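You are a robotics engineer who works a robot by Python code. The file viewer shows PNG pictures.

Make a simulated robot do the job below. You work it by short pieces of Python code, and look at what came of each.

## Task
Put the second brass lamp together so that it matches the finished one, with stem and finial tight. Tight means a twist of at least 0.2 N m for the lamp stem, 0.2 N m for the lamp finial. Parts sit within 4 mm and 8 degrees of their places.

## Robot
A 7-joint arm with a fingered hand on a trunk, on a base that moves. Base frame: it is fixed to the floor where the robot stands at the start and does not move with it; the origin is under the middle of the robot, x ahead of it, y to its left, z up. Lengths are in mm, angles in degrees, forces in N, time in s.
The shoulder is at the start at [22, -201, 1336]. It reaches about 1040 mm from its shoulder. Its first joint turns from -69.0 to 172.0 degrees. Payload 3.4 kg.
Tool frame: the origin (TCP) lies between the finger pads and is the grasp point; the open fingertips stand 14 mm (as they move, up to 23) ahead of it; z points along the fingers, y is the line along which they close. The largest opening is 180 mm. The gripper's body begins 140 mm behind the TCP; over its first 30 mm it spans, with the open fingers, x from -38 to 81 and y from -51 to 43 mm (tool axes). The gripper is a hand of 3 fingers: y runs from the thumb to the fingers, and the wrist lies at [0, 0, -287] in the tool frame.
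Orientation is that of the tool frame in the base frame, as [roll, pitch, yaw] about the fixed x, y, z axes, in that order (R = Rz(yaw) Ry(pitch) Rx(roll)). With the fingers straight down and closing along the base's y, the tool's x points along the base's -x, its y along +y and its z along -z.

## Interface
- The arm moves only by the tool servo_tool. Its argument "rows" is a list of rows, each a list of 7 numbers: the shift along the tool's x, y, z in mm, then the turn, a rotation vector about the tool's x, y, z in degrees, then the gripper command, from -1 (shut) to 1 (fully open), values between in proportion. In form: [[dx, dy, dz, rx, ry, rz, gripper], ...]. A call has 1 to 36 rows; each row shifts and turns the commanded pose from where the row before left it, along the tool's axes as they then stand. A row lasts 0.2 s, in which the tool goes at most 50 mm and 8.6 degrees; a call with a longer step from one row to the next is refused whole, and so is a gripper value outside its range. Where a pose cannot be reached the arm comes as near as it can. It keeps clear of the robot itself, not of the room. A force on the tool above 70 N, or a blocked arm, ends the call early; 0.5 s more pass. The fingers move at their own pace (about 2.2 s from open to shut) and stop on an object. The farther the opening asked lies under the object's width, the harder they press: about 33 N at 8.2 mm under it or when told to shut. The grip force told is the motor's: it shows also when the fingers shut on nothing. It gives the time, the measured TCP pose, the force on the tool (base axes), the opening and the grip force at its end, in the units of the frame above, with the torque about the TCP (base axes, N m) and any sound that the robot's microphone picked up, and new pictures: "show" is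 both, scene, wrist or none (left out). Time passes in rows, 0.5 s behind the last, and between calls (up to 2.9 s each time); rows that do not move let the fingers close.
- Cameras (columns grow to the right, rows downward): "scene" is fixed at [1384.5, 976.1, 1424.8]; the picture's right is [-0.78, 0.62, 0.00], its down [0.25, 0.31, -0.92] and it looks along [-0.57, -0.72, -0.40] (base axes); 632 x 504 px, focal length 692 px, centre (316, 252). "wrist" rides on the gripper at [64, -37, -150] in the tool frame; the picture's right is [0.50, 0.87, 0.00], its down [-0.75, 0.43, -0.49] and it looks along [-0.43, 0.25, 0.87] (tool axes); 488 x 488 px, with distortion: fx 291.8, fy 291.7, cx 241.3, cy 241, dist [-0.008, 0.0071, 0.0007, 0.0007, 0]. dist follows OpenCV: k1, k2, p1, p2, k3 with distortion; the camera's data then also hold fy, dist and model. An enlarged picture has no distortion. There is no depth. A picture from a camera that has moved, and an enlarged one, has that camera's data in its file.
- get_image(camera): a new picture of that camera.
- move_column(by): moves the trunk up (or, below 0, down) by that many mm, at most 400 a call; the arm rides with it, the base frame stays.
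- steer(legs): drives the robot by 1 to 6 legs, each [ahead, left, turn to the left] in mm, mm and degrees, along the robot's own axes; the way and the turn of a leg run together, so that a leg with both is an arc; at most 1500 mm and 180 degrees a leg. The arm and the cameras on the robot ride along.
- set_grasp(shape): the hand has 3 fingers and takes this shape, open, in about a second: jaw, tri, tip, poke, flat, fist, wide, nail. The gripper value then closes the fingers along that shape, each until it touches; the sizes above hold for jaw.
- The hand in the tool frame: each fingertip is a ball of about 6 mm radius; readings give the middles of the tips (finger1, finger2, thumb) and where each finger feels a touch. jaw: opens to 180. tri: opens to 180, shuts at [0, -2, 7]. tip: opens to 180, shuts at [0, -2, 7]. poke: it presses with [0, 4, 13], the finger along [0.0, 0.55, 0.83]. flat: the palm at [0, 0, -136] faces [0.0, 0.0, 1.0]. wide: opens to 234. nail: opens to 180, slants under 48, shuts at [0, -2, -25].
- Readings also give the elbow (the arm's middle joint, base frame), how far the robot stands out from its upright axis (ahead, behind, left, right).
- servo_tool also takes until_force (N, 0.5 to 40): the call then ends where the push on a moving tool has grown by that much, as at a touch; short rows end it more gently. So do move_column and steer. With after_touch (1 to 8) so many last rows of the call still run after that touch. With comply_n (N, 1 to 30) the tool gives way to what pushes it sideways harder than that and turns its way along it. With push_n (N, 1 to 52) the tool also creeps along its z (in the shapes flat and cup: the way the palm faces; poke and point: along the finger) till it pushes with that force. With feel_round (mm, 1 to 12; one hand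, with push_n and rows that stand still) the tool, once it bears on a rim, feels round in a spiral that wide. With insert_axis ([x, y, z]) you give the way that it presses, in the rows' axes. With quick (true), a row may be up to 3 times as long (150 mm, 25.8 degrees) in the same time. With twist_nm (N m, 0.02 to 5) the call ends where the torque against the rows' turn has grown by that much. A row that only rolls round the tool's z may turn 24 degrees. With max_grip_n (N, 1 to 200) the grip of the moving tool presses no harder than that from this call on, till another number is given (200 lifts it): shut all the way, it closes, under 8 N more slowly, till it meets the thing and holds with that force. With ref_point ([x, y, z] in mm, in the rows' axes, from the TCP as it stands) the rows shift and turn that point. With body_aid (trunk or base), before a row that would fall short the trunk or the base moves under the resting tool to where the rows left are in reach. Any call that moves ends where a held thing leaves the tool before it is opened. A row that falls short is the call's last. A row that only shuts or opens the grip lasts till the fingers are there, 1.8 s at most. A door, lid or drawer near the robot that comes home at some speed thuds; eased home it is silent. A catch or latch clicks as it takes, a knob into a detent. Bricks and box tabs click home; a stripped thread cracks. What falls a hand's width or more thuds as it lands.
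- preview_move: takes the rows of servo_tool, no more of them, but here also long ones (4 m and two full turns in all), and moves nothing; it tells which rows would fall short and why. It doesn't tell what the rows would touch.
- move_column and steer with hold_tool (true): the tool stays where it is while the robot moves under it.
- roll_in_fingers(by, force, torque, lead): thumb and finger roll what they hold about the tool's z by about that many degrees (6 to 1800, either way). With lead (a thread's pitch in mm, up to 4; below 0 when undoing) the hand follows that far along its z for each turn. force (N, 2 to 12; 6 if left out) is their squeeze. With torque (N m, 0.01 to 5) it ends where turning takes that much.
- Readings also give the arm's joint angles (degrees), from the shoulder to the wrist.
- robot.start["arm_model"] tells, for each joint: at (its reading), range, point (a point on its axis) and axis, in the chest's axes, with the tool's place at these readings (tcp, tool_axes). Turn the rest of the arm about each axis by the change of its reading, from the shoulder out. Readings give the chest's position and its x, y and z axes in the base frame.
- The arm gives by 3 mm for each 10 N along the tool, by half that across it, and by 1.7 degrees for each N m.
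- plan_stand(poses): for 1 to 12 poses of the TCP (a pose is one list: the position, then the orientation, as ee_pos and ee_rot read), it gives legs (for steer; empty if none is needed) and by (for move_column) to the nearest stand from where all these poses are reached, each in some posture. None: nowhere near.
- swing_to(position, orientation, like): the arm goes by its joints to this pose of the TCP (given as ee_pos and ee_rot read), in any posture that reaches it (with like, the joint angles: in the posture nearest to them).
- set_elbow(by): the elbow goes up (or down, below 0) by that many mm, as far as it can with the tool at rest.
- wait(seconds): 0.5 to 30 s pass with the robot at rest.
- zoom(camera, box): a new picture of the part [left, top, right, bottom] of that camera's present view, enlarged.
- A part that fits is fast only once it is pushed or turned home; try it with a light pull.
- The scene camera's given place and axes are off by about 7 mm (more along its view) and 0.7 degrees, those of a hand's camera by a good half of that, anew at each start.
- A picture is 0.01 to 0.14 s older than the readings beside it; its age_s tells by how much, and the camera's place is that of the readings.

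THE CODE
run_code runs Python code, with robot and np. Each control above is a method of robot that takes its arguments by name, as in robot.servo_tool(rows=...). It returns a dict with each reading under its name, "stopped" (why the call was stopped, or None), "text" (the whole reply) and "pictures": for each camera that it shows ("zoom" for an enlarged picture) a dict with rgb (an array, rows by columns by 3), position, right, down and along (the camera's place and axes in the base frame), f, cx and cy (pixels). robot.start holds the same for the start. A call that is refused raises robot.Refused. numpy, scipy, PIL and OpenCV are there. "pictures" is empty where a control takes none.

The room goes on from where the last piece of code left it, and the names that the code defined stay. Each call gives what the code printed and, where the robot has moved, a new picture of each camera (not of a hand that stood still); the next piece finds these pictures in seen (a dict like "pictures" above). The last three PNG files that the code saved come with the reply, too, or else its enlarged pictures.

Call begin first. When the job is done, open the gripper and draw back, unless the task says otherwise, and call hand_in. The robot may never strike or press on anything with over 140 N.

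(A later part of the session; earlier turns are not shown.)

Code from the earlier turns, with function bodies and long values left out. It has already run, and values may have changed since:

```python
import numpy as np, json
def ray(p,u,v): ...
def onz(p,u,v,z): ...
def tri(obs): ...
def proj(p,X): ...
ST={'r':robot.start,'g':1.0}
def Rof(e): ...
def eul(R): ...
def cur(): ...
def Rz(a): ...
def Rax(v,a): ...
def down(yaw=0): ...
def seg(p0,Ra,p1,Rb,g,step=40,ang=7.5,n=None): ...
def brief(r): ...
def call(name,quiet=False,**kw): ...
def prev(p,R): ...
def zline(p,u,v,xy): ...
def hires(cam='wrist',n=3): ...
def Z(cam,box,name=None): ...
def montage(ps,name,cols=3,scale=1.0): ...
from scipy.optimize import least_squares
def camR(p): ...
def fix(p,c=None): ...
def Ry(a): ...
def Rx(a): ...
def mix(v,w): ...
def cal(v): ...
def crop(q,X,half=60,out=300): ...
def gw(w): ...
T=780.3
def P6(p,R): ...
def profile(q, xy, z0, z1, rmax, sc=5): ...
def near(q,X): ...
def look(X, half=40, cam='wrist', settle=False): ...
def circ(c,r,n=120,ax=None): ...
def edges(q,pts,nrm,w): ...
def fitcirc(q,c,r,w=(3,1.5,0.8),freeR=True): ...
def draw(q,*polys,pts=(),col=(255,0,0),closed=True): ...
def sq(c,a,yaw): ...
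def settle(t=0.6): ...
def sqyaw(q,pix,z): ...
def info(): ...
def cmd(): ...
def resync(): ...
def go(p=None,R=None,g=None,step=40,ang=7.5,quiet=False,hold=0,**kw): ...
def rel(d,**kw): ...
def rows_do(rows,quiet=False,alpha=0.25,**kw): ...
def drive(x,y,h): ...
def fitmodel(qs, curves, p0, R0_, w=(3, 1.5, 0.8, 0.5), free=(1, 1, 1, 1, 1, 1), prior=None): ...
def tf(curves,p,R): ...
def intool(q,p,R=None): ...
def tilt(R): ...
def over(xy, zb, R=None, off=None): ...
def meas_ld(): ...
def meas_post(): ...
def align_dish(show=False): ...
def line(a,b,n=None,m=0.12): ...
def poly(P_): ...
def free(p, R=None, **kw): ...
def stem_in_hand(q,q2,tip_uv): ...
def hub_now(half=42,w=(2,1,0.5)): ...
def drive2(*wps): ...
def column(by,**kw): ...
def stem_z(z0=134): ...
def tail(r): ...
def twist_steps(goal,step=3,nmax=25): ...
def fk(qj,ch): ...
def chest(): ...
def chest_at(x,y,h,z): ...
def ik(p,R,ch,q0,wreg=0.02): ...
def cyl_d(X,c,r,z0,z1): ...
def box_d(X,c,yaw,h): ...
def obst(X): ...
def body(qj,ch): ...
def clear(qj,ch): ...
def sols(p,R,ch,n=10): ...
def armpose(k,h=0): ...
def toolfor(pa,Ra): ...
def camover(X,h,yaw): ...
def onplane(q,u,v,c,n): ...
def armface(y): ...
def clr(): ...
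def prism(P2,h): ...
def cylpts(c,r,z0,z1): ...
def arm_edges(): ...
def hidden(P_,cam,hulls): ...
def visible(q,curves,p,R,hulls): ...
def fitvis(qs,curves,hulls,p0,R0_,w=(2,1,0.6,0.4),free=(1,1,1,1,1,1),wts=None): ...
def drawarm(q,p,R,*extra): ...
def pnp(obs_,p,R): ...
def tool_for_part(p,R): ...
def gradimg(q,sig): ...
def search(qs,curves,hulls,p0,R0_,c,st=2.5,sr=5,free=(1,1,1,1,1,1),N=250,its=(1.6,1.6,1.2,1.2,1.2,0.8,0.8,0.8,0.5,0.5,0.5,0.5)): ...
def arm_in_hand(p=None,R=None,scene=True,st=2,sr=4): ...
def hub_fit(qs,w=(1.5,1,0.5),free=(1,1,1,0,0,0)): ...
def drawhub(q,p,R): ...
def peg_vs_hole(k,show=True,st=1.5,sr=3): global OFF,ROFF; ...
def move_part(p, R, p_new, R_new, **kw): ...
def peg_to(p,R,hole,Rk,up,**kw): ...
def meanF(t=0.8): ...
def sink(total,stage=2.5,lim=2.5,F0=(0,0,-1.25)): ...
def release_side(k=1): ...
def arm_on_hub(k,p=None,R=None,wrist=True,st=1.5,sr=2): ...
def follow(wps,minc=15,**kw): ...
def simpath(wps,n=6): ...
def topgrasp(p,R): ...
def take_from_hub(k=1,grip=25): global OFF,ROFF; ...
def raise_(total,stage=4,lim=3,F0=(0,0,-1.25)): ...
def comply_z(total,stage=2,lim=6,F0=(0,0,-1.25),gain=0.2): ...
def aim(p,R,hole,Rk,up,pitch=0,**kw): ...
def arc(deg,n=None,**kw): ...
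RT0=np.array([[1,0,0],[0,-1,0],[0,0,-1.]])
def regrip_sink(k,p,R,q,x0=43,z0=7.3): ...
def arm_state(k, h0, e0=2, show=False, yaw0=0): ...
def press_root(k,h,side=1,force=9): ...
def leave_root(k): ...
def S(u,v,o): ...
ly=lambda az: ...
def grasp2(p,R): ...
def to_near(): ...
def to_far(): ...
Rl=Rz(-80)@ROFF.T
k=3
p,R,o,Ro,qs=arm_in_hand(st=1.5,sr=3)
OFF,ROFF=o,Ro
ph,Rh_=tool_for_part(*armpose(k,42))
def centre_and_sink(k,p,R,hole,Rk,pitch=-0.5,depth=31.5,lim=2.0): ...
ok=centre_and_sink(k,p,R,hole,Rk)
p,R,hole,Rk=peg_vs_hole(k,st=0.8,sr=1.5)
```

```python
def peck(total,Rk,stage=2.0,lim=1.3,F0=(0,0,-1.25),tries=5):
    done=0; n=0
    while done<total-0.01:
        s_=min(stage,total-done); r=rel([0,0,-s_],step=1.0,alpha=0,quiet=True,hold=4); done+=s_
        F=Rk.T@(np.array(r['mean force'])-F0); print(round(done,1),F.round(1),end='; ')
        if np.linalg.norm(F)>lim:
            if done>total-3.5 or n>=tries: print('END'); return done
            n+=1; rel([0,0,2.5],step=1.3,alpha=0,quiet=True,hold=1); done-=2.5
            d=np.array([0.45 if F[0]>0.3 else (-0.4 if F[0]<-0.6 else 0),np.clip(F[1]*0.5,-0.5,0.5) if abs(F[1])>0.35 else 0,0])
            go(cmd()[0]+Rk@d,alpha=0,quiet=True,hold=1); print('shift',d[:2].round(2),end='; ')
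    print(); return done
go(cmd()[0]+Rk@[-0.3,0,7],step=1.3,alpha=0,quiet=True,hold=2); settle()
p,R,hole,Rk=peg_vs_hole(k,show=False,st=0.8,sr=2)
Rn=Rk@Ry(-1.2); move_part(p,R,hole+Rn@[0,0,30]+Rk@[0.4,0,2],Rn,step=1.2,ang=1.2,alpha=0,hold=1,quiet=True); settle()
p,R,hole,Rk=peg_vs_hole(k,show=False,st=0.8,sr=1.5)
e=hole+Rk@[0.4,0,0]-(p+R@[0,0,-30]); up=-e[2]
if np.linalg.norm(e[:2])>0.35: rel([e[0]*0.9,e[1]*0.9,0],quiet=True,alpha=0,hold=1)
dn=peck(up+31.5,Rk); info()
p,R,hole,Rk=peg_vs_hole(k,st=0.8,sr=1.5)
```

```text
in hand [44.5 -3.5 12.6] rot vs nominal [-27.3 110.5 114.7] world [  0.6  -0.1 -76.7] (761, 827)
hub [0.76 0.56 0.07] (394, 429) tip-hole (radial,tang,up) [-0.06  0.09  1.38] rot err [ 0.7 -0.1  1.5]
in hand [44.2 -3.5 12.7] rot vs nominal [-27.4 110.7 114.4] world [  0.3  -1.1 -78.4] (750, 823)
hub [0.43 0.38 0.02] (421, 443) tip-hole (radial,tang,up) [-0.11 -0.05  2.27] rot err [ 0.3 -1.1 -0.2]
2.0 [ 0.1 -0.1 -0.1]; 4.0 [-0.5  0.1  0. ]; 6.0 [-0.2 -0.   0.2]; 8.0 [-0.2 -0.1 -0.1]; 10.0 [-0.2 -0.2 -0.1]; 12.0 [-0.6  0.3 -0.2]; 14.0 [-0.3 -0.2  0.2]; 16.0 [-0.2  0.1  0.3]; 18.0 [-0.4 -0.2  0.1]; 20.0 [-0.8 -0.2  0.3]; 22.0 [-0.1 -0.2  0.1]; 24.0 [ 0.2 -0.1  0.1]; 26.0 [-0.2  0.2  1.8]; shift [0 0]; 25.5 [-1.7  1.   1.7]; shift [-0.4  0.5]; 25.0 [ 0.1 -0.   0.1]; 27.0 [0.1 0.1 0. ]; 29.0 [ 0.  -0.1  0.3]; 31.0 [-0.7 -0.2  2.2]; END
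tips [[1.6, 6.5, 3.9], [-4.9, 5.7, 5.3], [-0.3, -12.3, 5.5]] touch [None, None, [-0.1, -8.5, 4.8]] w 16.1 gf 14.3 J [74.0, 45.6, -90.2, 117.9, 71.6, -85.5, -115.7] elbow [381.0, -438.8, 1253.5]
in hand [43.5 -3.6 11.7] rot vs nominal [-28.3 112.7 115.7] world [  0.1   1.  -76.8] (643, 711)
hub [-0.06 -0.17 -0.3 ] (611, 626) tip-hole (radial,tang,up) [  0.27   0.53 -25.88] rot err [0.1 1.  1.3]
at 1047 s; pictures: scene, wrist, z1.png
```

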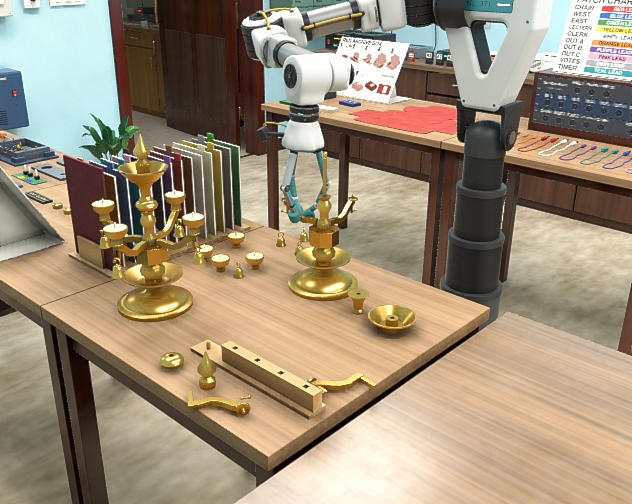

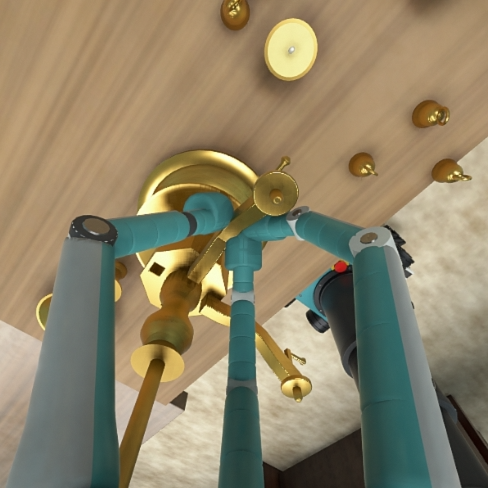

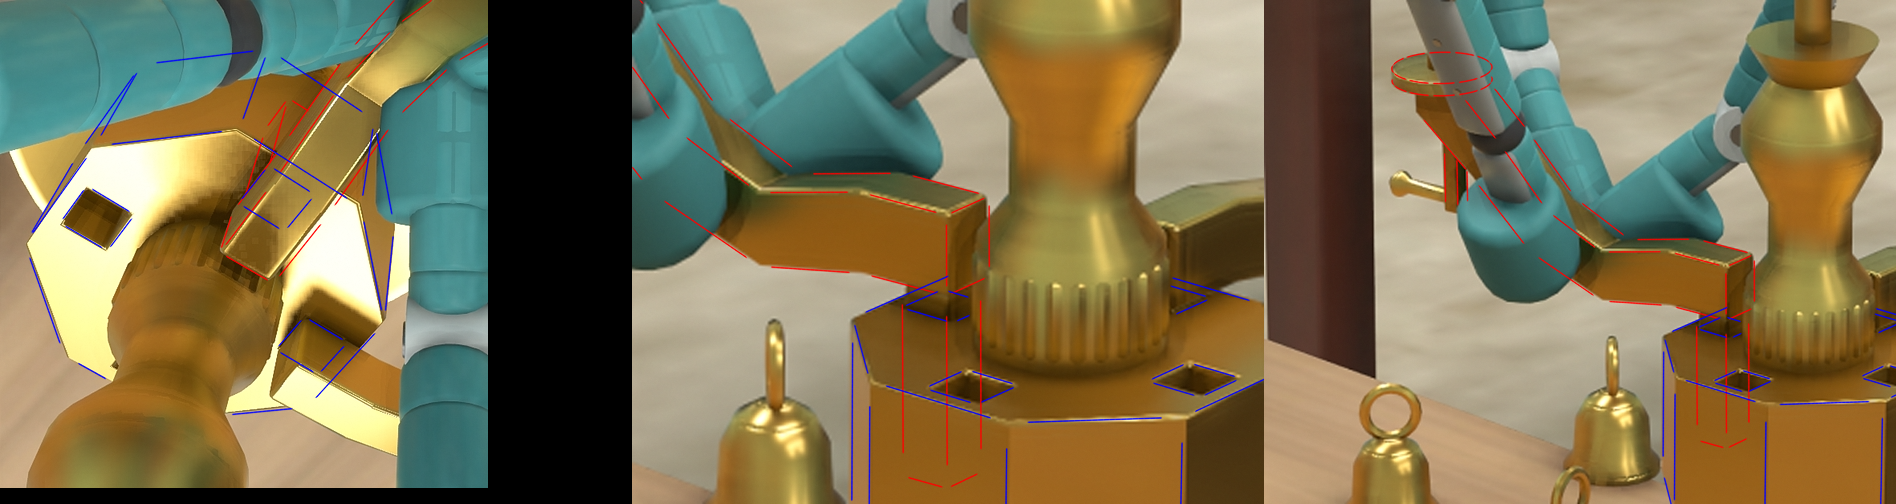

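```python
def press_root(k,h,force=8):
    p0,Rk=armpose(k); rho=62; Rg=Rk@RT0
    top=p0+Rk@[6.5,-rho,25.2]
    pc=cmd()[0]; go([pc[0],pc[1],max(pc[2],T+131+100)],step=8,quiet=True,until_force=5)
    go(cmd()[0]+Rk@[10,0,0],step=10,quiet=True,until_force=5)
    r=go(top+Rk@[20,0,75],Rg,g=gw(2*(rho-6)),step=6,hold=3,quiet=True,until_force=4,max_grip_n=200)
    if r['stopped']: return
    def th(): tip=cur()[0]+cur()[1]@np.array(ST['r']['fingertips'][2]); t=Rk.T@(tip-p0); print('thumb in arm frame',t.round(1)); return t
    r=go(top+Rk@[3,0,70],step=4,quiet=True,until_force=4); settle(); th()
    r=go(top+[0,0,h+8],step=5,until_force=3.5,quiet=True); settle(); t=th()
    if r['stopped']: return
    r=go(cmd()[0]+Rk@[0.6*(6.5-t[0]),-0.6*t[1],0],quiet=True,alpha=0)
    r=rel([0,0,-(h+14)],step=1.2,until_force=force,alpha=0); print(meanF()); t=th()
    a=look(p0+Rk@[10,0,15],45,'scene')
    rel([0,0,75],step=6,quiet=True,until_force=6); go(cmd()[0]+Rk@[20,0,10],step=6,quiet=True); settle(); return a
go(g=gw(27),hold=3,quiet=True,alpha=0,max_grip_n=200)
a=press_root(3,4); p,R,h,e,qs=arm_state(3,0.5,1); montage([a]+[drawarm(x,p,R) for x in qs],'z1.png',scale=0.7)
```

```text
thumb in arm frame [ 7.7  0.6 89.1]
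thumb in arm frame [ 7.3 -0.1 29.3]
t 1066.2 pos [476.9, -81.5, 936.0] rot [-179.2, -0.3, -78.4] F [-0.5, -1.0, 0.9] T [0.02, -0.1, -0.04] w 115.3 gf 0.1 STOP: stopped in row 15: the force on the tool changed by as much as was asked; the commanded pose now lies on the row's line, as far along as the tool got 
[-0.23 -0.51  0.63]
thumb in arm frame [ 6.1  2.6 18.4]
  arm [0.8 0.3 0.5] [0.7 0.8 1.3] (726, 787)
at 1072 s; pictures: scene, wrist, z1.png
```

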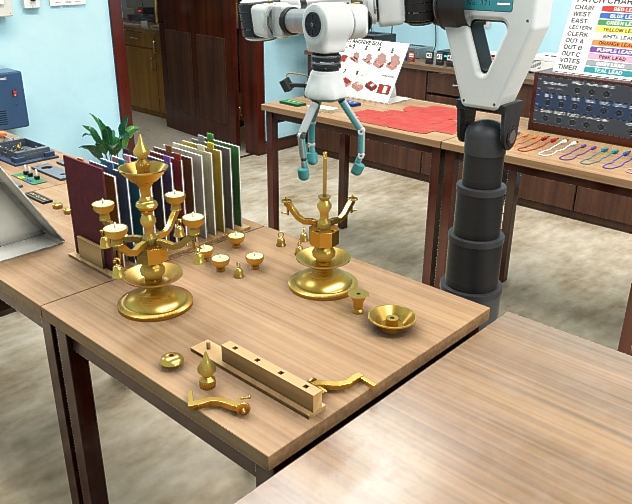

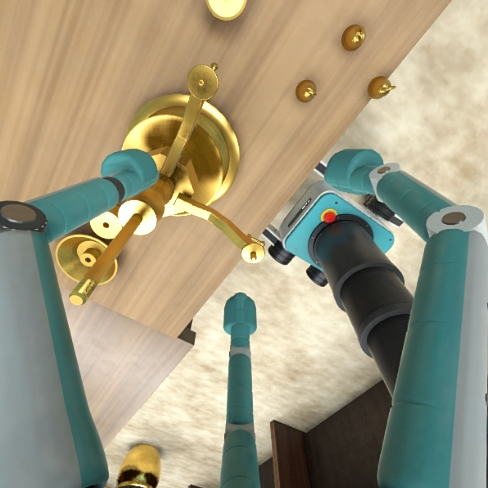

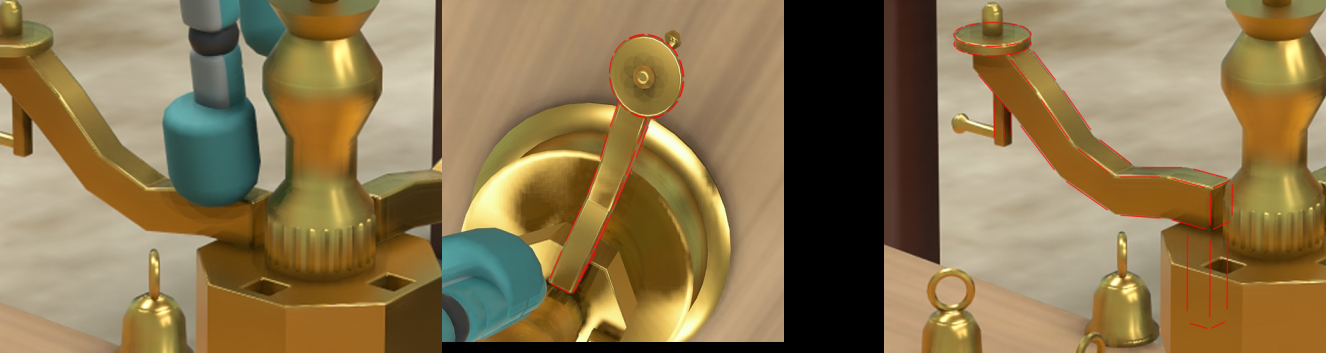

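```python
go(cmd()[0]+[0,0,120],step=15,quiet=True,until_force=6); go([500,-60,1170],down(20),g=gw(50),quiet=True)
ok=to_far()
if ok:
    free([600,280,1150],down(10)); column(-50); r=call('set_elbow',by=60); settle(); resync()
    ok=follow([([800,200,1020],down(-10)),([915,125,930],down(-10))])
    FI=[circ([0,0,33],15,60)]
    qs=[look([918.5,130.8,T+30],40),look([918.5,130.8,T+33],40,'scene')]
    montage([draw(x,circ([918.5,130.8,T+33],15),circ([918.5,130.8,T+14],13.5),circ([918.5,130.8,T],13.5),pts=[[918.5,130.8,T+66]]) for x in qs],'z1.png',cols=2)
```

```text
robot [138.0, -15.9, 60.0] tcp [472.0, 345.2, 1168.9] elbow [672.4, 57.2, 1382.8]
!! off by [-17.3  11.    4.9]
t 1098.0 pos [601.6, 278.3, 1149.9] rot [179.9, -0.1, -169.8] F [0.0, -0.5, 0.3] T [0.03, -0.05, 0.0] w 50.5 gf 0.1   
column [-395.0, 147.0] [600.5, 277.9, 1100.2] None
t 1102.0 pos [600.5, 278.7, 1099.0] rot [179.9, 0.0, -169.8] F [-1.0, -0.4, 0.5] T [0.02, 0.01, -0.03] w 50.5 gf 0.1   
sim end [ 75.  76. -83.  85.  87. -81. -11.] ik err 0.0 worst (96, 'fin')
t 1108.7 pos [914.1, 123.5, 930.4] rot [-179.9, 0.0, 169.9] F [-0.1, -0.2, 0.7] T [0.02, 0.02, -0.02] w 50.5 gf 0.0   
[76.0, 76.8, -81.9, 87.8, 86.4, -83.4, -8.8] (91, 'fin')
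at 1109 s; pictures: scene, wrist, z1.png
```

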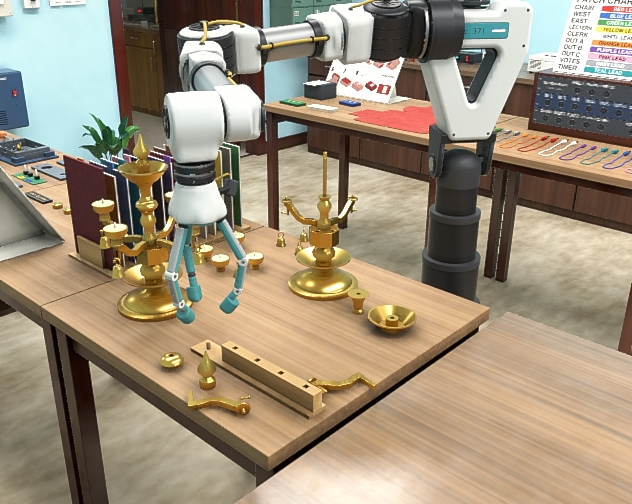

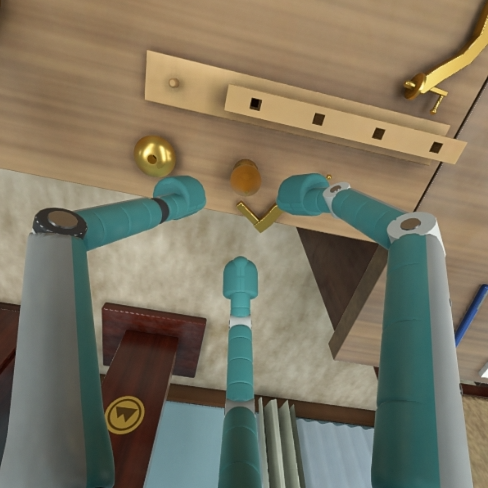

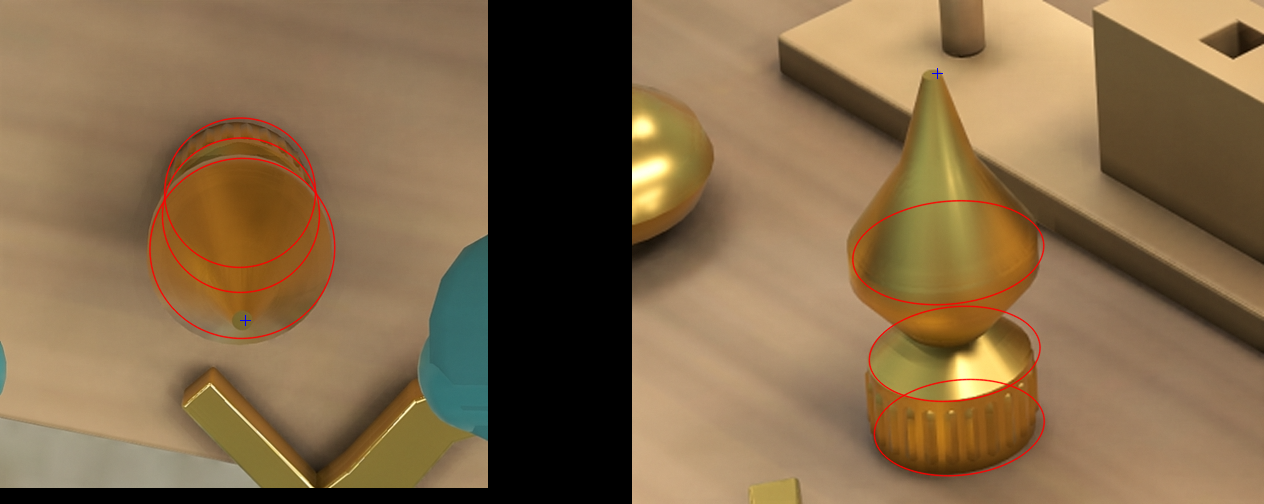

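```python
a=robot.get_image(camera='scene')['pictures']['scene']; b=robot.get_image(camera='wrist')['pictures']['wrist']
q=look([919,130,T+20],70); qs=look([919,130,T+20],90,'scene')
montage([a,b],'z1.png',cols=2); montage([q,qs],'z2.png',cols=2)
```

```text
at 1109 s; pictures: z1.png, z2.png
```

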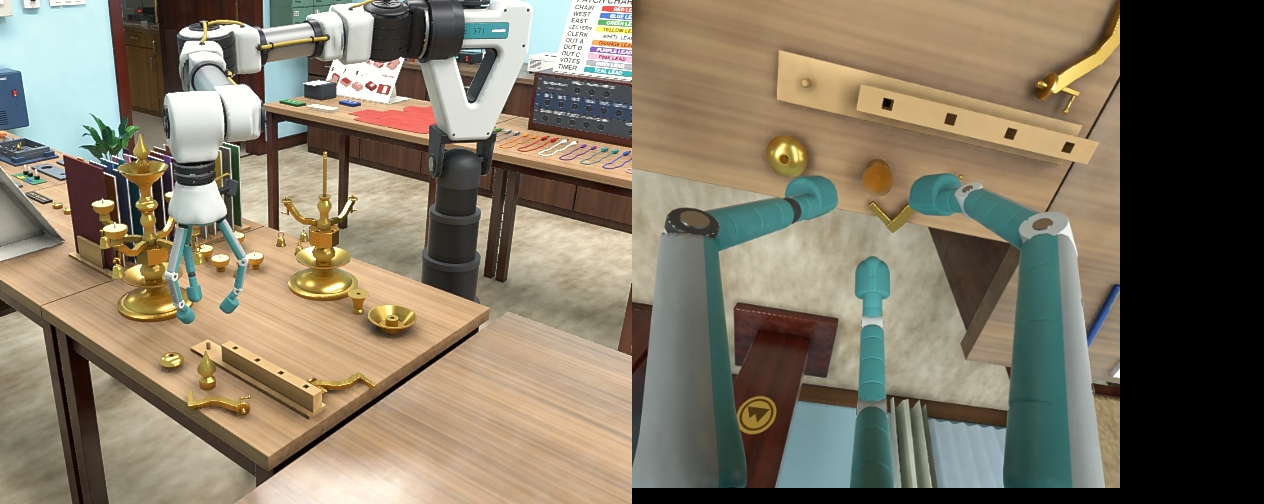

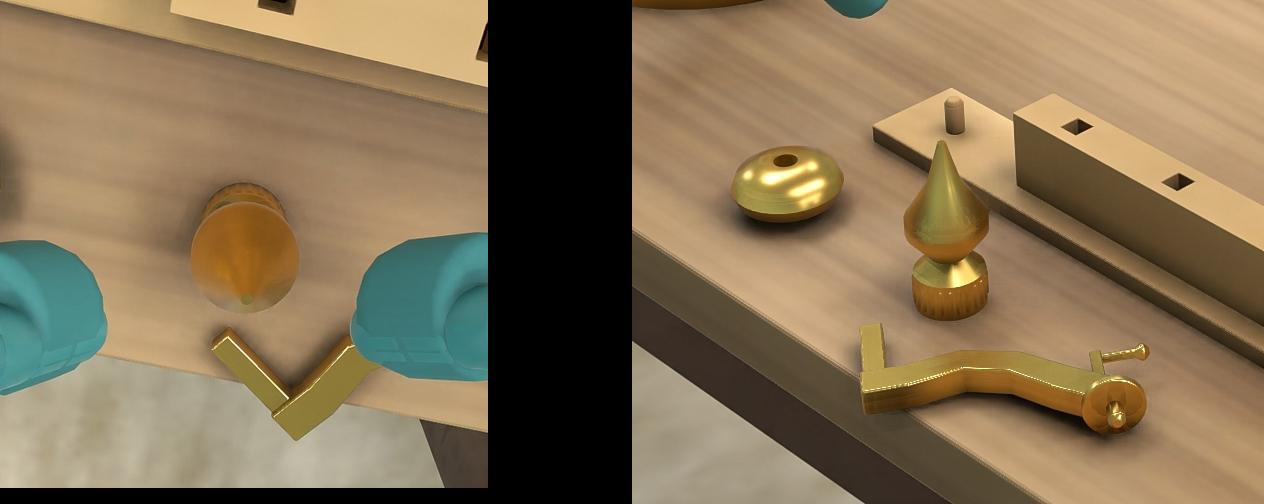

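```python
def tipsW():
    p,R=cur(); return p+np.array(ST['r']['fingertips'])@R.T
def tipcentre():
    t=np.array(ST['r']['fingertips']); s=least_squares(lambda x: np.linalg.norm(t[:,:2]-x[:2],axis=1)-x[2],[0,0,20]); return np.array([*s.x[:2],t[:,2].mean()]),s.x[2]
def shift_to(p,n=2,tol=0.6):
    # correct the commanded position so that the mean measured position is p
    for i in range(n):
        ps=[]
        for j in range(2): settle(0.5); ps.append(cur()[0])
        e=np.array(p)-np.mean(ps,0)
        if np.linalg.norm(e)<tol: break
        rel(e*0.9,quiet=True,alpha=0,hold=1)
    return e
FIN=np.array([919,130.])
r=free([*FIN,T+100],down(5),g=gw(39),step=10,until_force=5)
q=look([*FIN,T+20],45); qs=look([*FIN,T+25],50,'scene'); info()
montage([draw(x,circ([*FIN,T+33],15),circ([*FIN,T+14],13.5),pts=[[*FIN,T+66]]) for x in (q,qs)],'z1.png',cols=2)
```

```text
t 1111.9 pos [918.6, 128.2, 882.3] rot [-179.9, -0.2, -175.4] F [-0.1, -0.1, -0.1] T [0.02, 0.0, 0.0] w 38.7 gf 0.0   
tips [[21.9, 12.3, 7.2], [-23.6, 13.4, 7.1], [0.1, -24.8, 6.6]] touch None w 38.7 gf 0.0 J [74.6, 74.2, -86.6, 83.8, 86.6, -77.4, -24.7] elbow [699.7, -160.9, 1252.4]
at 1112 s; pictures: scene, wrist, z1.png
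```

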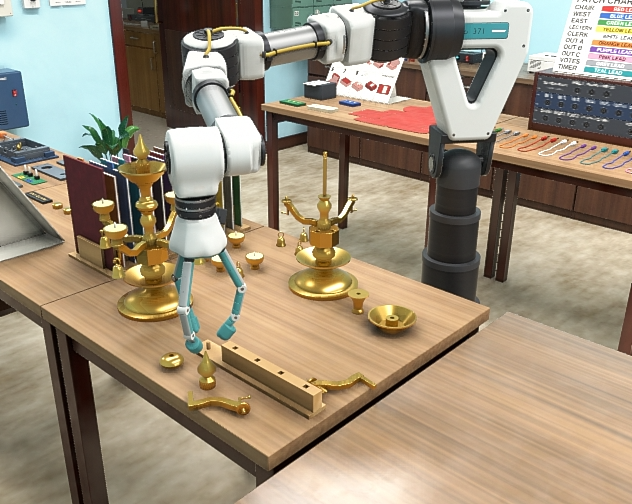

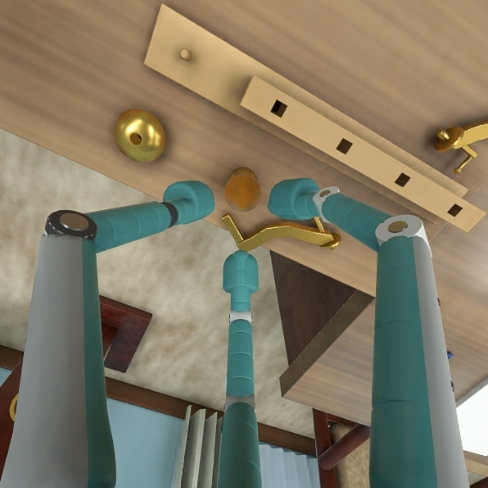

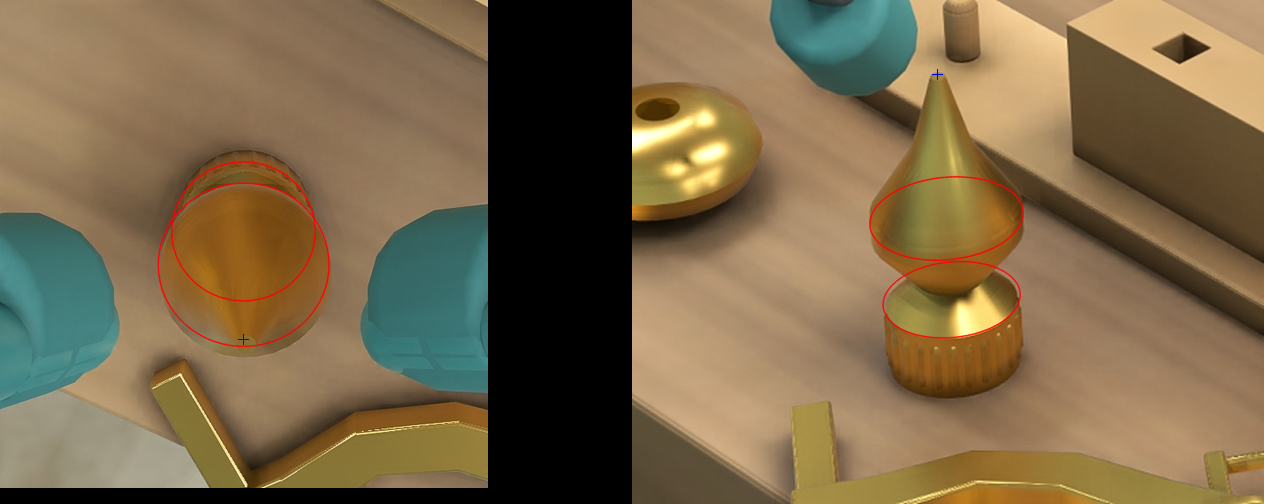

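```python
print(shift_to([*FIN,T+100]))
r=rel([0,0,-55],step=6,until_force=4,alpha=0); print(shift_to([*FIN,T+45],n=1))
if not r['stopped']:
    r=rel([0,0,-29.5],step=3,until_force=3.5,alpha=0,hold=2); info()
q=look([*FIN,T+20],45); qs=look([*FIN,T+25],60,'scene'); montage([q,qs],'z1.png',cols=2)
```

```text
[ 0.75 -0.15  1.35]
t 1117.7 pos [920.1, 131.4, 826.2] rot [-179.9, -0.2, -175.4] F [-0.3, 0.1, -0.6] T [0.01, 0.01, 0.01] w 38.7 gf 0.2   
[-1.   -1.15 -1.05]
t 1121.7 pos [919.8, 129.4, 796.9] rot [-180.0, -0.2, -175.4] F [-1.2, -0.2, -0.2] T [-0.01, 0.0, 0.02] w 38.7 gf 0.1   
tips [[21.9, 12.3, 7.2], [-23.6, 13.4, 7.1], [0.1, -24.8, 6.6]] touch None w 38.7 gf 0.1 J [66.5, 69.5, -87.7, 77.0, 85.9, -68.2, -26.5] elbow [699.6, -140.7, 1223.8]
at 1122 s; pictures: scene, wrist, z1.png
```

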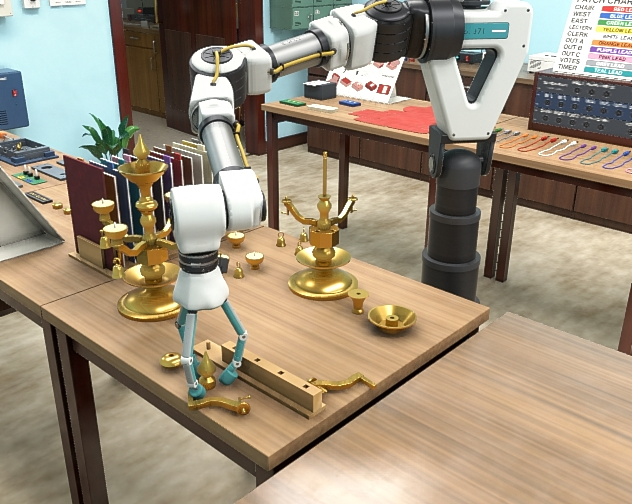

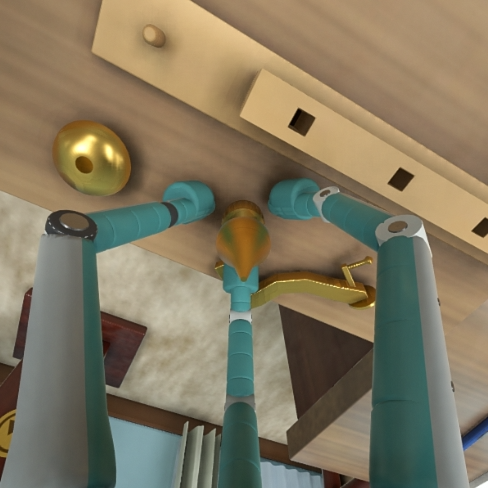

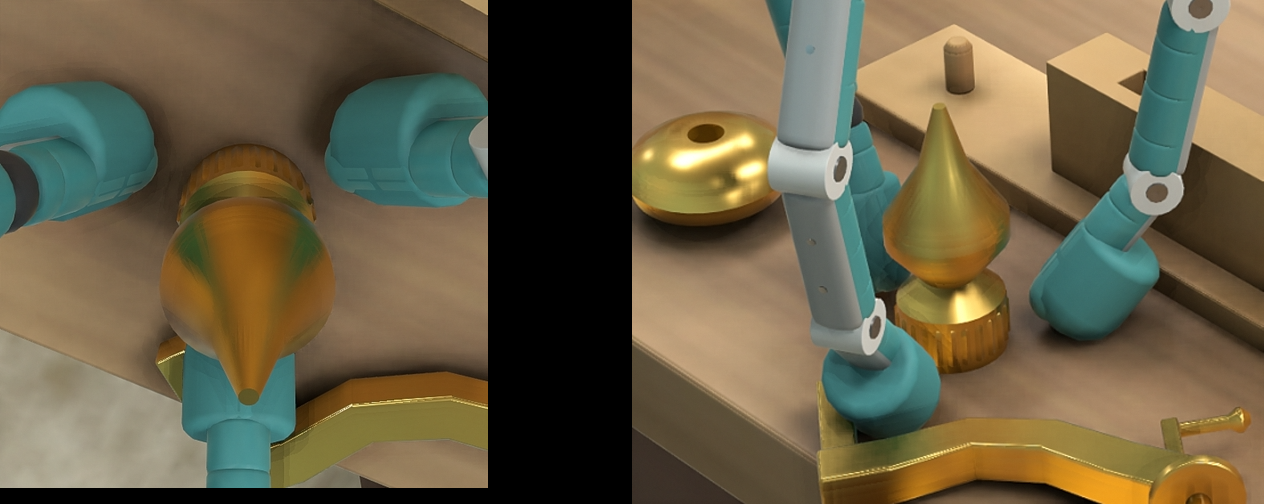

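```python
r=rel([0,0,-0.8],alpha=0,quiet=True)
r=go(g=gw(15),hold=3,max_grip_n=12,alpha=0); info(); print(tipcentre())
r=rel([0,0,20],step=3,alpha=0,hold=3); info(); print(r.get('mean force'))
q=look(cur()[0]+[0,0,5],45); qs=look(cur()[0]+[0,0,5],60,'scene'); montage([q,qs],'z1.png',cols=2)
```

```text
t 1123.9 pos [920.6, 129.8, 796.2] rot [-180.0, -0.2, -175.4] F [0.6, 0.7, -0.1] T [0.05, 0.01, 0.0] w 22.0 gf 8.9   
tips [[14.9, 8.0, 6.3], [-13.7, 8.0, 6.9], [0.7, -15.3, 5.7]] touch [[10.5, 7.0, 6.6], [-10.0, 7.2, 7.1], [0.6, -11.8, 6.3]] w 22.0 gf 8.9 J [66.5, 69.4, -87.7, 76.8, 85.9, -68.1, -26.6] elbow [698.6, -138.0, 1222.6]
(array([0.6       , 0.73798283, 6.3       ]), np.float64(16.038294589492804))
t 1126.0 pos [921.1, 130.6, 814.9] rot [-179.9, -0.2, -175.4] F [-0.7, 0.5, -2.0] T [-0.03, 0.01, -0.01] w 22.5 gf 11.9   
tips [[14.8, 8.9, 7.0], [-13.7, 8.0, 6.9], [0.7, -15.3, 5.7]] touch [[10.7, 6.6, 8.0], [-10.0, 7.3, 6.3], [0.7, -11.0, 6.5]] w 22.5 gf 11.9 J [67.8, 70.7, -86.8, 78.7, 85.7, -70.4, -26.0] elbow [699.8, -144.2, 1230.4]
[0.03, -0.24, -1.74]
at 1126 s; pictures: scene, wrist, z1.png
```

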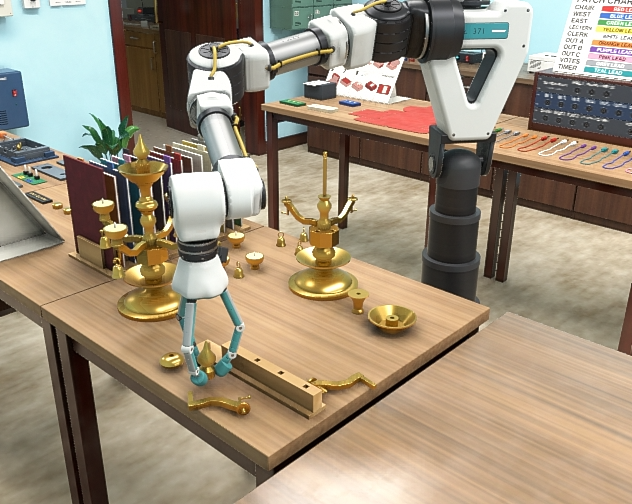

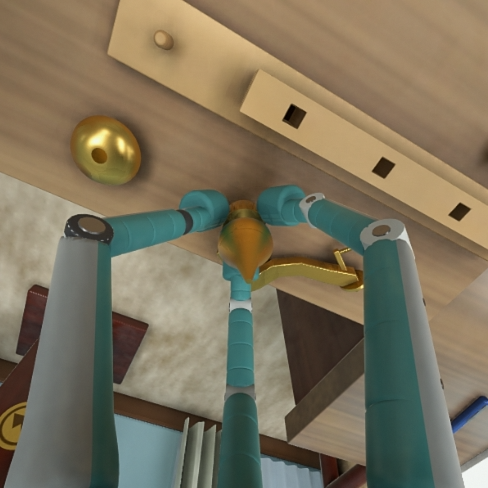

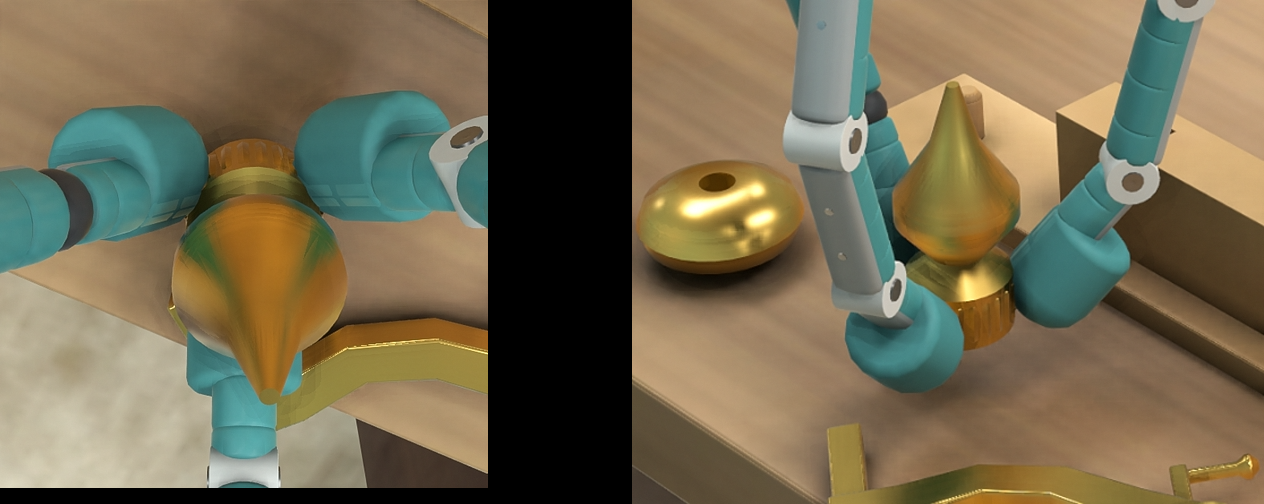

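```python
r=rel([0,0,85],step=10,alpha=0)
ok=follow([([720,160,T+125],down(5)),([520,160,T+125],down(15)),([425,140,T+110],down(25))],until_force=None) if False else None
w=simpath([([720,160,T+125],down(5)),([520,160,T+125],down(15)),([425,140,T+110],down(25)),([425,140,T+16],down(25))])
```

```text
t 1128.3 pos [917.5, 129.5, 900.0] rot [-180.0, -0.2, -175.4] F [0.2, 0.3, -1.8] T [-0.03, -0.02, 0.0] w 22.4 gf 12.5   
sim end [  -1.   37.  -39.  141.   29. -112.    3.] ik err 66.1 worst (-55, 'lamp')
at 1128 s; pictures: scene, wrist
```

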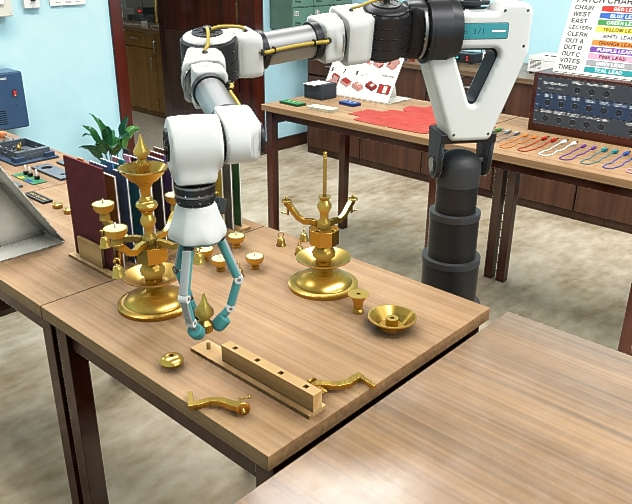

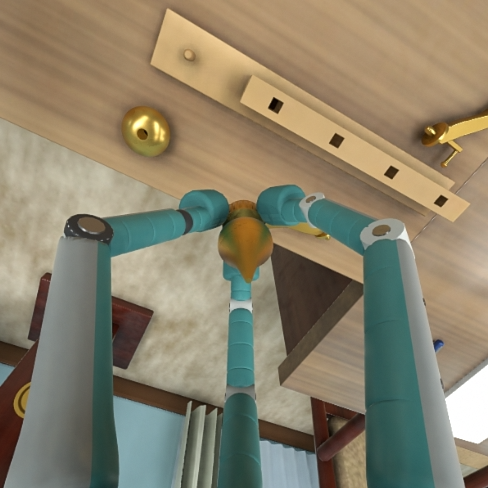

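```python
w=simpath([([800,120,T+120],down(5)),([690,100,T+110],down(5)),([690,100,T+16],down(5))])
print(robot.plan_stand(poses=[[690,100,T+16,180,0,-175]])['text'][:300])
```

```text
sim end [ 63.  84. -96. 124.  67. -64.  11.] ik err 0.0 worst (81, 'fin')
legs: []
by: 0.0
at 1128 s; pictures: scene, wrist
```

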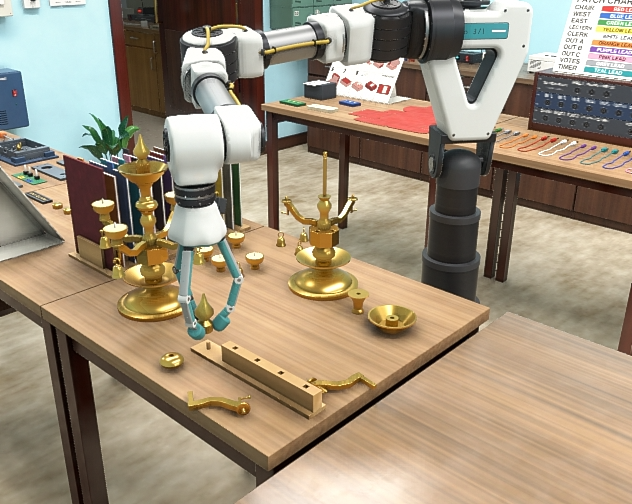

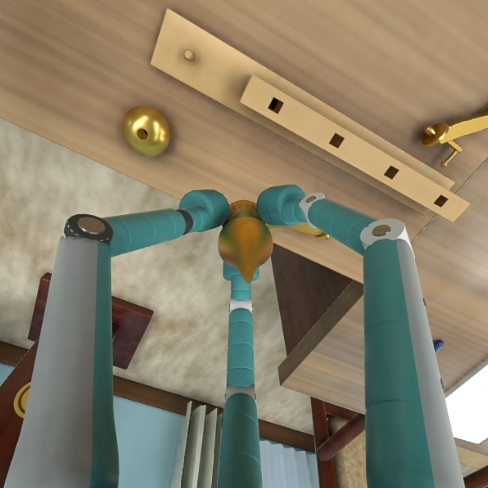

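```python
r=go([800,120,T+120],step=15,quiet=True); r=free([690,100,T+110],step=15)
r=go([690,100,T+28],step=8,quiet=True,hold=2); brief(r)
r=rel([0,0,-16],step=1.2,until_force=3.5,alpha=0); print(meanF())
q=look(cur()[0]+[0,0,5],45); qs=look(cur()[0]+[0,0,5],60,'scene'); montage([q,qs],'z1.png',cols=2); info()
```

```text
t 1133.1 pos [690.9, 99.8, 891.6] rot [-179.9, -0.2, -175.4] F [0.2, -0.5, -1.9] T [0.04, 0.0, 0.0] w 22.1 gf 11.9   
t 1135.9 pos [691.2, 98.5, 806.2] rot [-179.9, -0.2, -175.4] F [-0.4, -0.3, -1.9] T [0.02, 0.04, 0.01] w 22.5 gf 12.4   
t 1139.5 pos [689.8, 98.4, 794.7] rot [-180.0, -0.2, -175.4] F [-0.1, 0.3, -0.4] T [0.01, -0.02, 0.01] w 23.5 gf 11.6 STOP: stopped in row 14: the force on the tool changed by as much as was asked; the commanded pose now lies on the row's line, as far along as the tool got 
[-0.11  0.01 -0.77]
tips [[14.0, 8.5, 7.5], [-14.1, 9.3, 6.9], [0.7, -15.3, 5.7]] touch [[10.5, 6.9, 7.4], [-9.9, 6.5, 7.1], [1.2, -11.2, 6.5]] w 22.7 gf 12.3 J [58.2, 83.8, -91.4, 124.4, 66.2, -64.9, 11.5] elbow [679.0, -228.9, 1248.3]
at 1140 s; pictures: scene, wrist, z1.png
```

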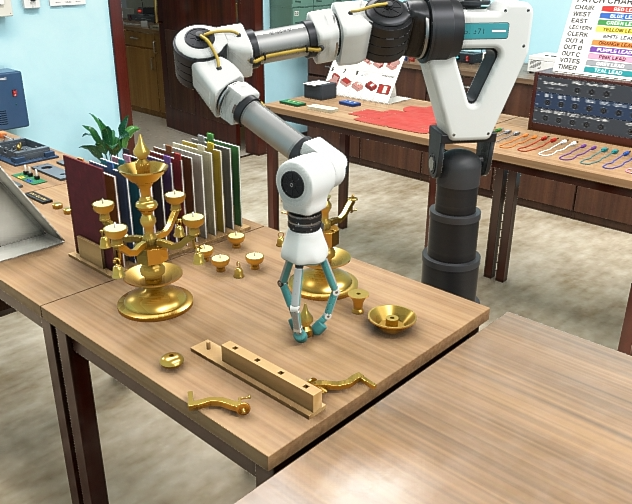

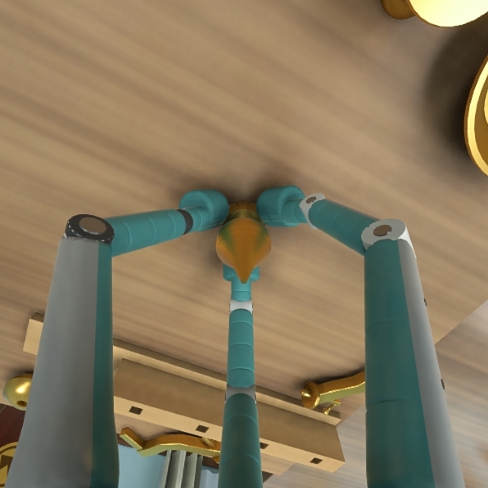

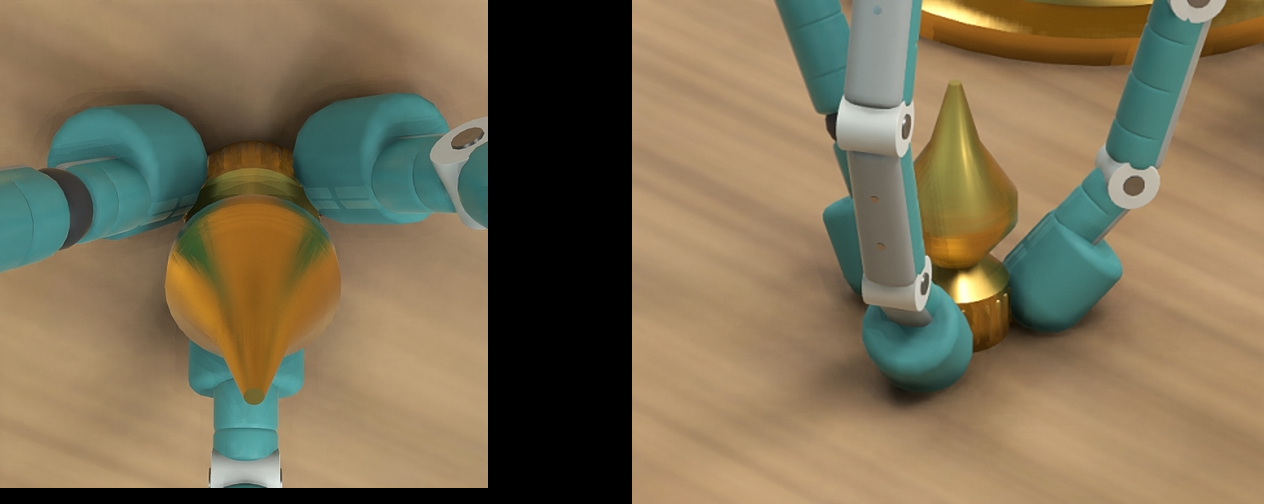

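```python
for w in (22,28,44): r=go(g=gw(w),hold=2,alpha=0,quiet=True)
info()
r=rel([0,0,105],step=6,until_force=4)
qs=look([690,99,T+25],50,'scene'); q=look([690,99,T+20],45)
BD=np.array([933,36.])
w=simpath([([800,80,T+120],down(5)),([*BD,T+100],down(5)),([*BD,T+16],down(5))])
if w[0]>15:
    go([800,80,T+120],step=20,quiet=True); free([*BD,T+90],down(5),g=gw(56),step=15)
q2=look([*BD,T+10],40); qs2=look([*BD,T+10],40,'scene')
print(fitcirc(q2,[*BD,T+18],4.5,w=(2,1,0.5)),fitcirc(qs2,[*BD,T+18],4.5,w=(2,1,0.5)))
montage([q,qs,draw(q2,circ([*BD,T+9],21),circ([*BD,T+18],4.5)),draw(qs2,circ([*BD,T+9],21),circ([*BD,T+18],4.5))],'z1.png',cols=2,scale=0.8)
```

```text
tips [[23.8, 14.1, 7.7], [-25.2, 14.0, 7.4], [0.2, -29.2, 7.5]] touch None w 42.9 gf 0.0 J [58.1, 83.7, -91.4, 124.3, 66.2, -64.9, 11.5] elbow [679.6, -230.0, 1251.9]
t 1148.3 pos [690.7, 98.6, 898.5] rot [-180.0, -0.2, -175.4] F [-0.4, -0.8, 0.3] T [0.02, 0.03, 0.02] w 43.4 gf 0.1   
sim end [ 60.  78. -84.  79.  89. -65. -34.] ik err 0.0 worst (13, 'fin')
Traceback (most recent call last):
  File "code125", line 10, in <module>
    print(fitcirc(q2,[*BD,T+18],4.5,w=(2,1,0.5)),fitcirc(qs2,[*BD,T+18],4.5,w=(2,1,0.5)))
          ~~~~~~~^^^^^^^^^^^^^^^^^^^^^^^^^^^^^^^
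  File "code24", line 28, in fitcirc
    e,ok=edges(q,P_,n,max(2,wi*sc)); X=np.array([onz(q,*a,c[2]) for a in e[ok]])[:,:2]
                                       ~~~~~~~~~~~~~~~~~~~~~~~~~~~~~~~~~~~~~~~~~^^^^^^
IndexError: too many indices for array: array is 1-dimensional, but 2 were indexed
at 1148 s; pictures: scene, wrist, 1225_zoom.png, 1226_zoom.png, 1227_zoom.png
```

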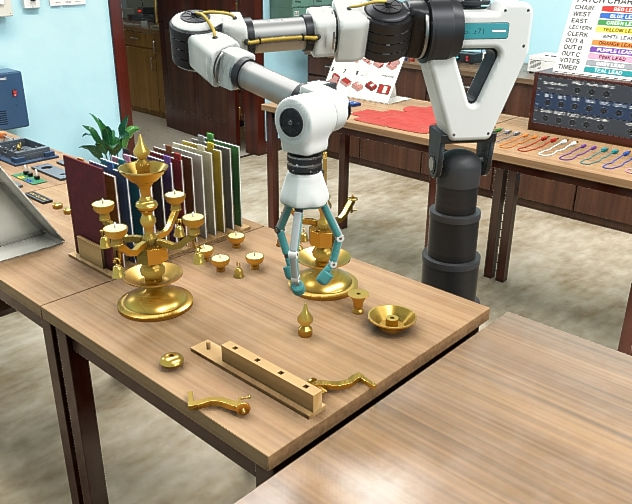

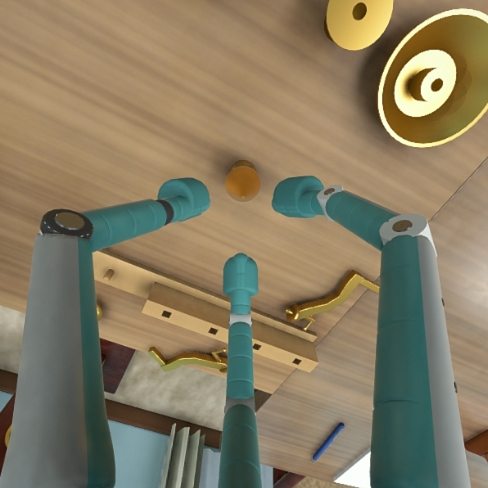

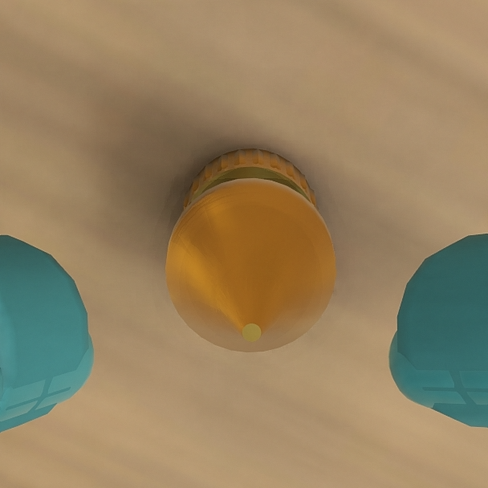

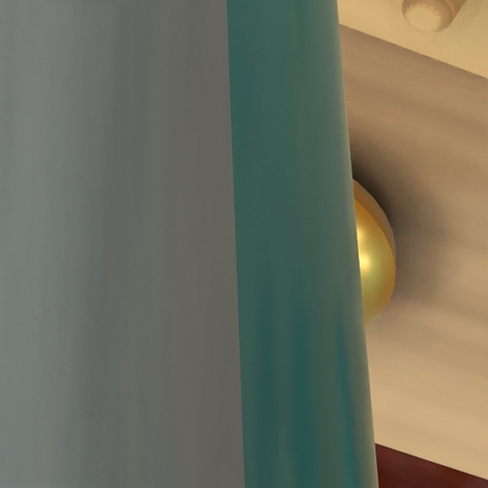

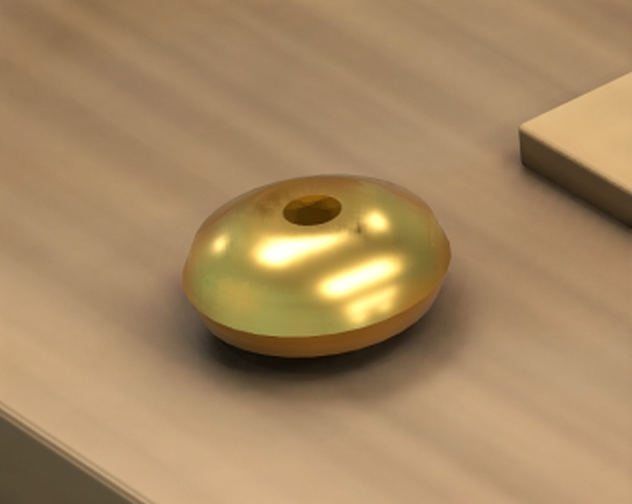

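```python
FIN=np.array([690.5,99.])
r=go([800,110,T+125],step=20,quiet=True)
r=call('set_elbow',by=60); settle(); resync(); info()
w=simpath([([900,70,T+120],down(5)),([*BD,T+100],down(5)),([*BD,T+16],down(5))])
```

```text
t 1152.0 pos [799.2, 110.6, 905.3] rot [-180.0, -0.2, -175.4] F [-0.2, -0.3, 0.8] T [-0.01, -0.01, 0.01] w 43.4 gf 0.0   
tips [[25.5, 13.3, 6.9], [-25.2, 14.0, 7.4], [0.2, -29.2, 7.5]] touch None w 43.4 gf 0.1 J [80.6, 84.2, -97.2, 111.4, 82.4, -74.7, -6.3] elbow [683.8, -224.5, 1293.9]
sim end [  71.   76. -102.   76.   93.  -59.  -35.] ik err 0.0 worst (22, 'fin')
at 1153 s; pictures: scene, wrist
```

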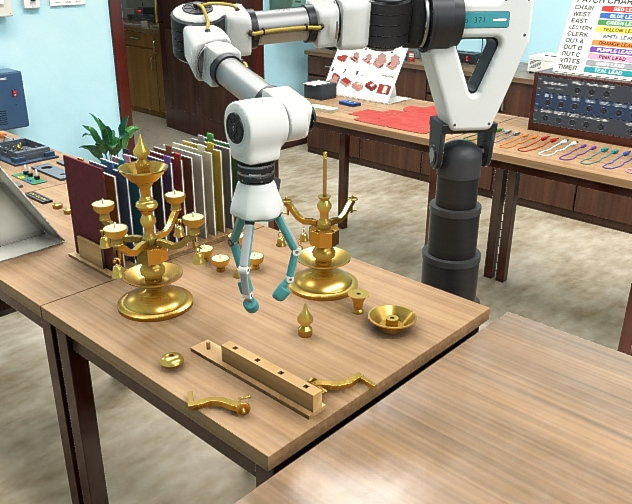

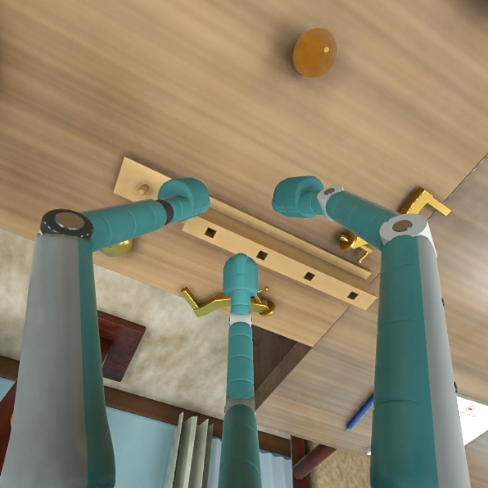

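```python
go([900,70,T+120],step=20,quiet=True); free([*BD,T+75],down(5),g=gw(54),step=15,until_force=5); print(clr())
q2=look([*BD,T+10],40); qs2=look([*BD,T+10],40,'scene')
for x in (q2,qs2):
    try: print(fitcirc(x,[*BD,T+18],4.5,w=(3,1.5,0.5)))
    except Exception as e: print(e)
montage([draw(q2,circ([*BD,T+9],21),circ([*BD,T+18],4.5)),draw(qs2,circ([*BD,T+9],21),circ([*BD,T+18],4.5))],'z1.png',cols=2)
```

```text
t 1158.1 pos [933.6, 37.0, 855.7] rot [-179.9, 0.1, -174.9] F [0.2, 0.0, 0.0] T [-0.01, 0.0, 0.01] w 53.1 gf 0.1   
(34, 'fin')
(array([930.53,  35.34, 798.3 ]), np.float64(4.13), 72)
(array([933.22,  36.16, 798.3 ]), np.float64(4.57), 120)
at 1158 s; pictures: scene, wrist, z1.png
```

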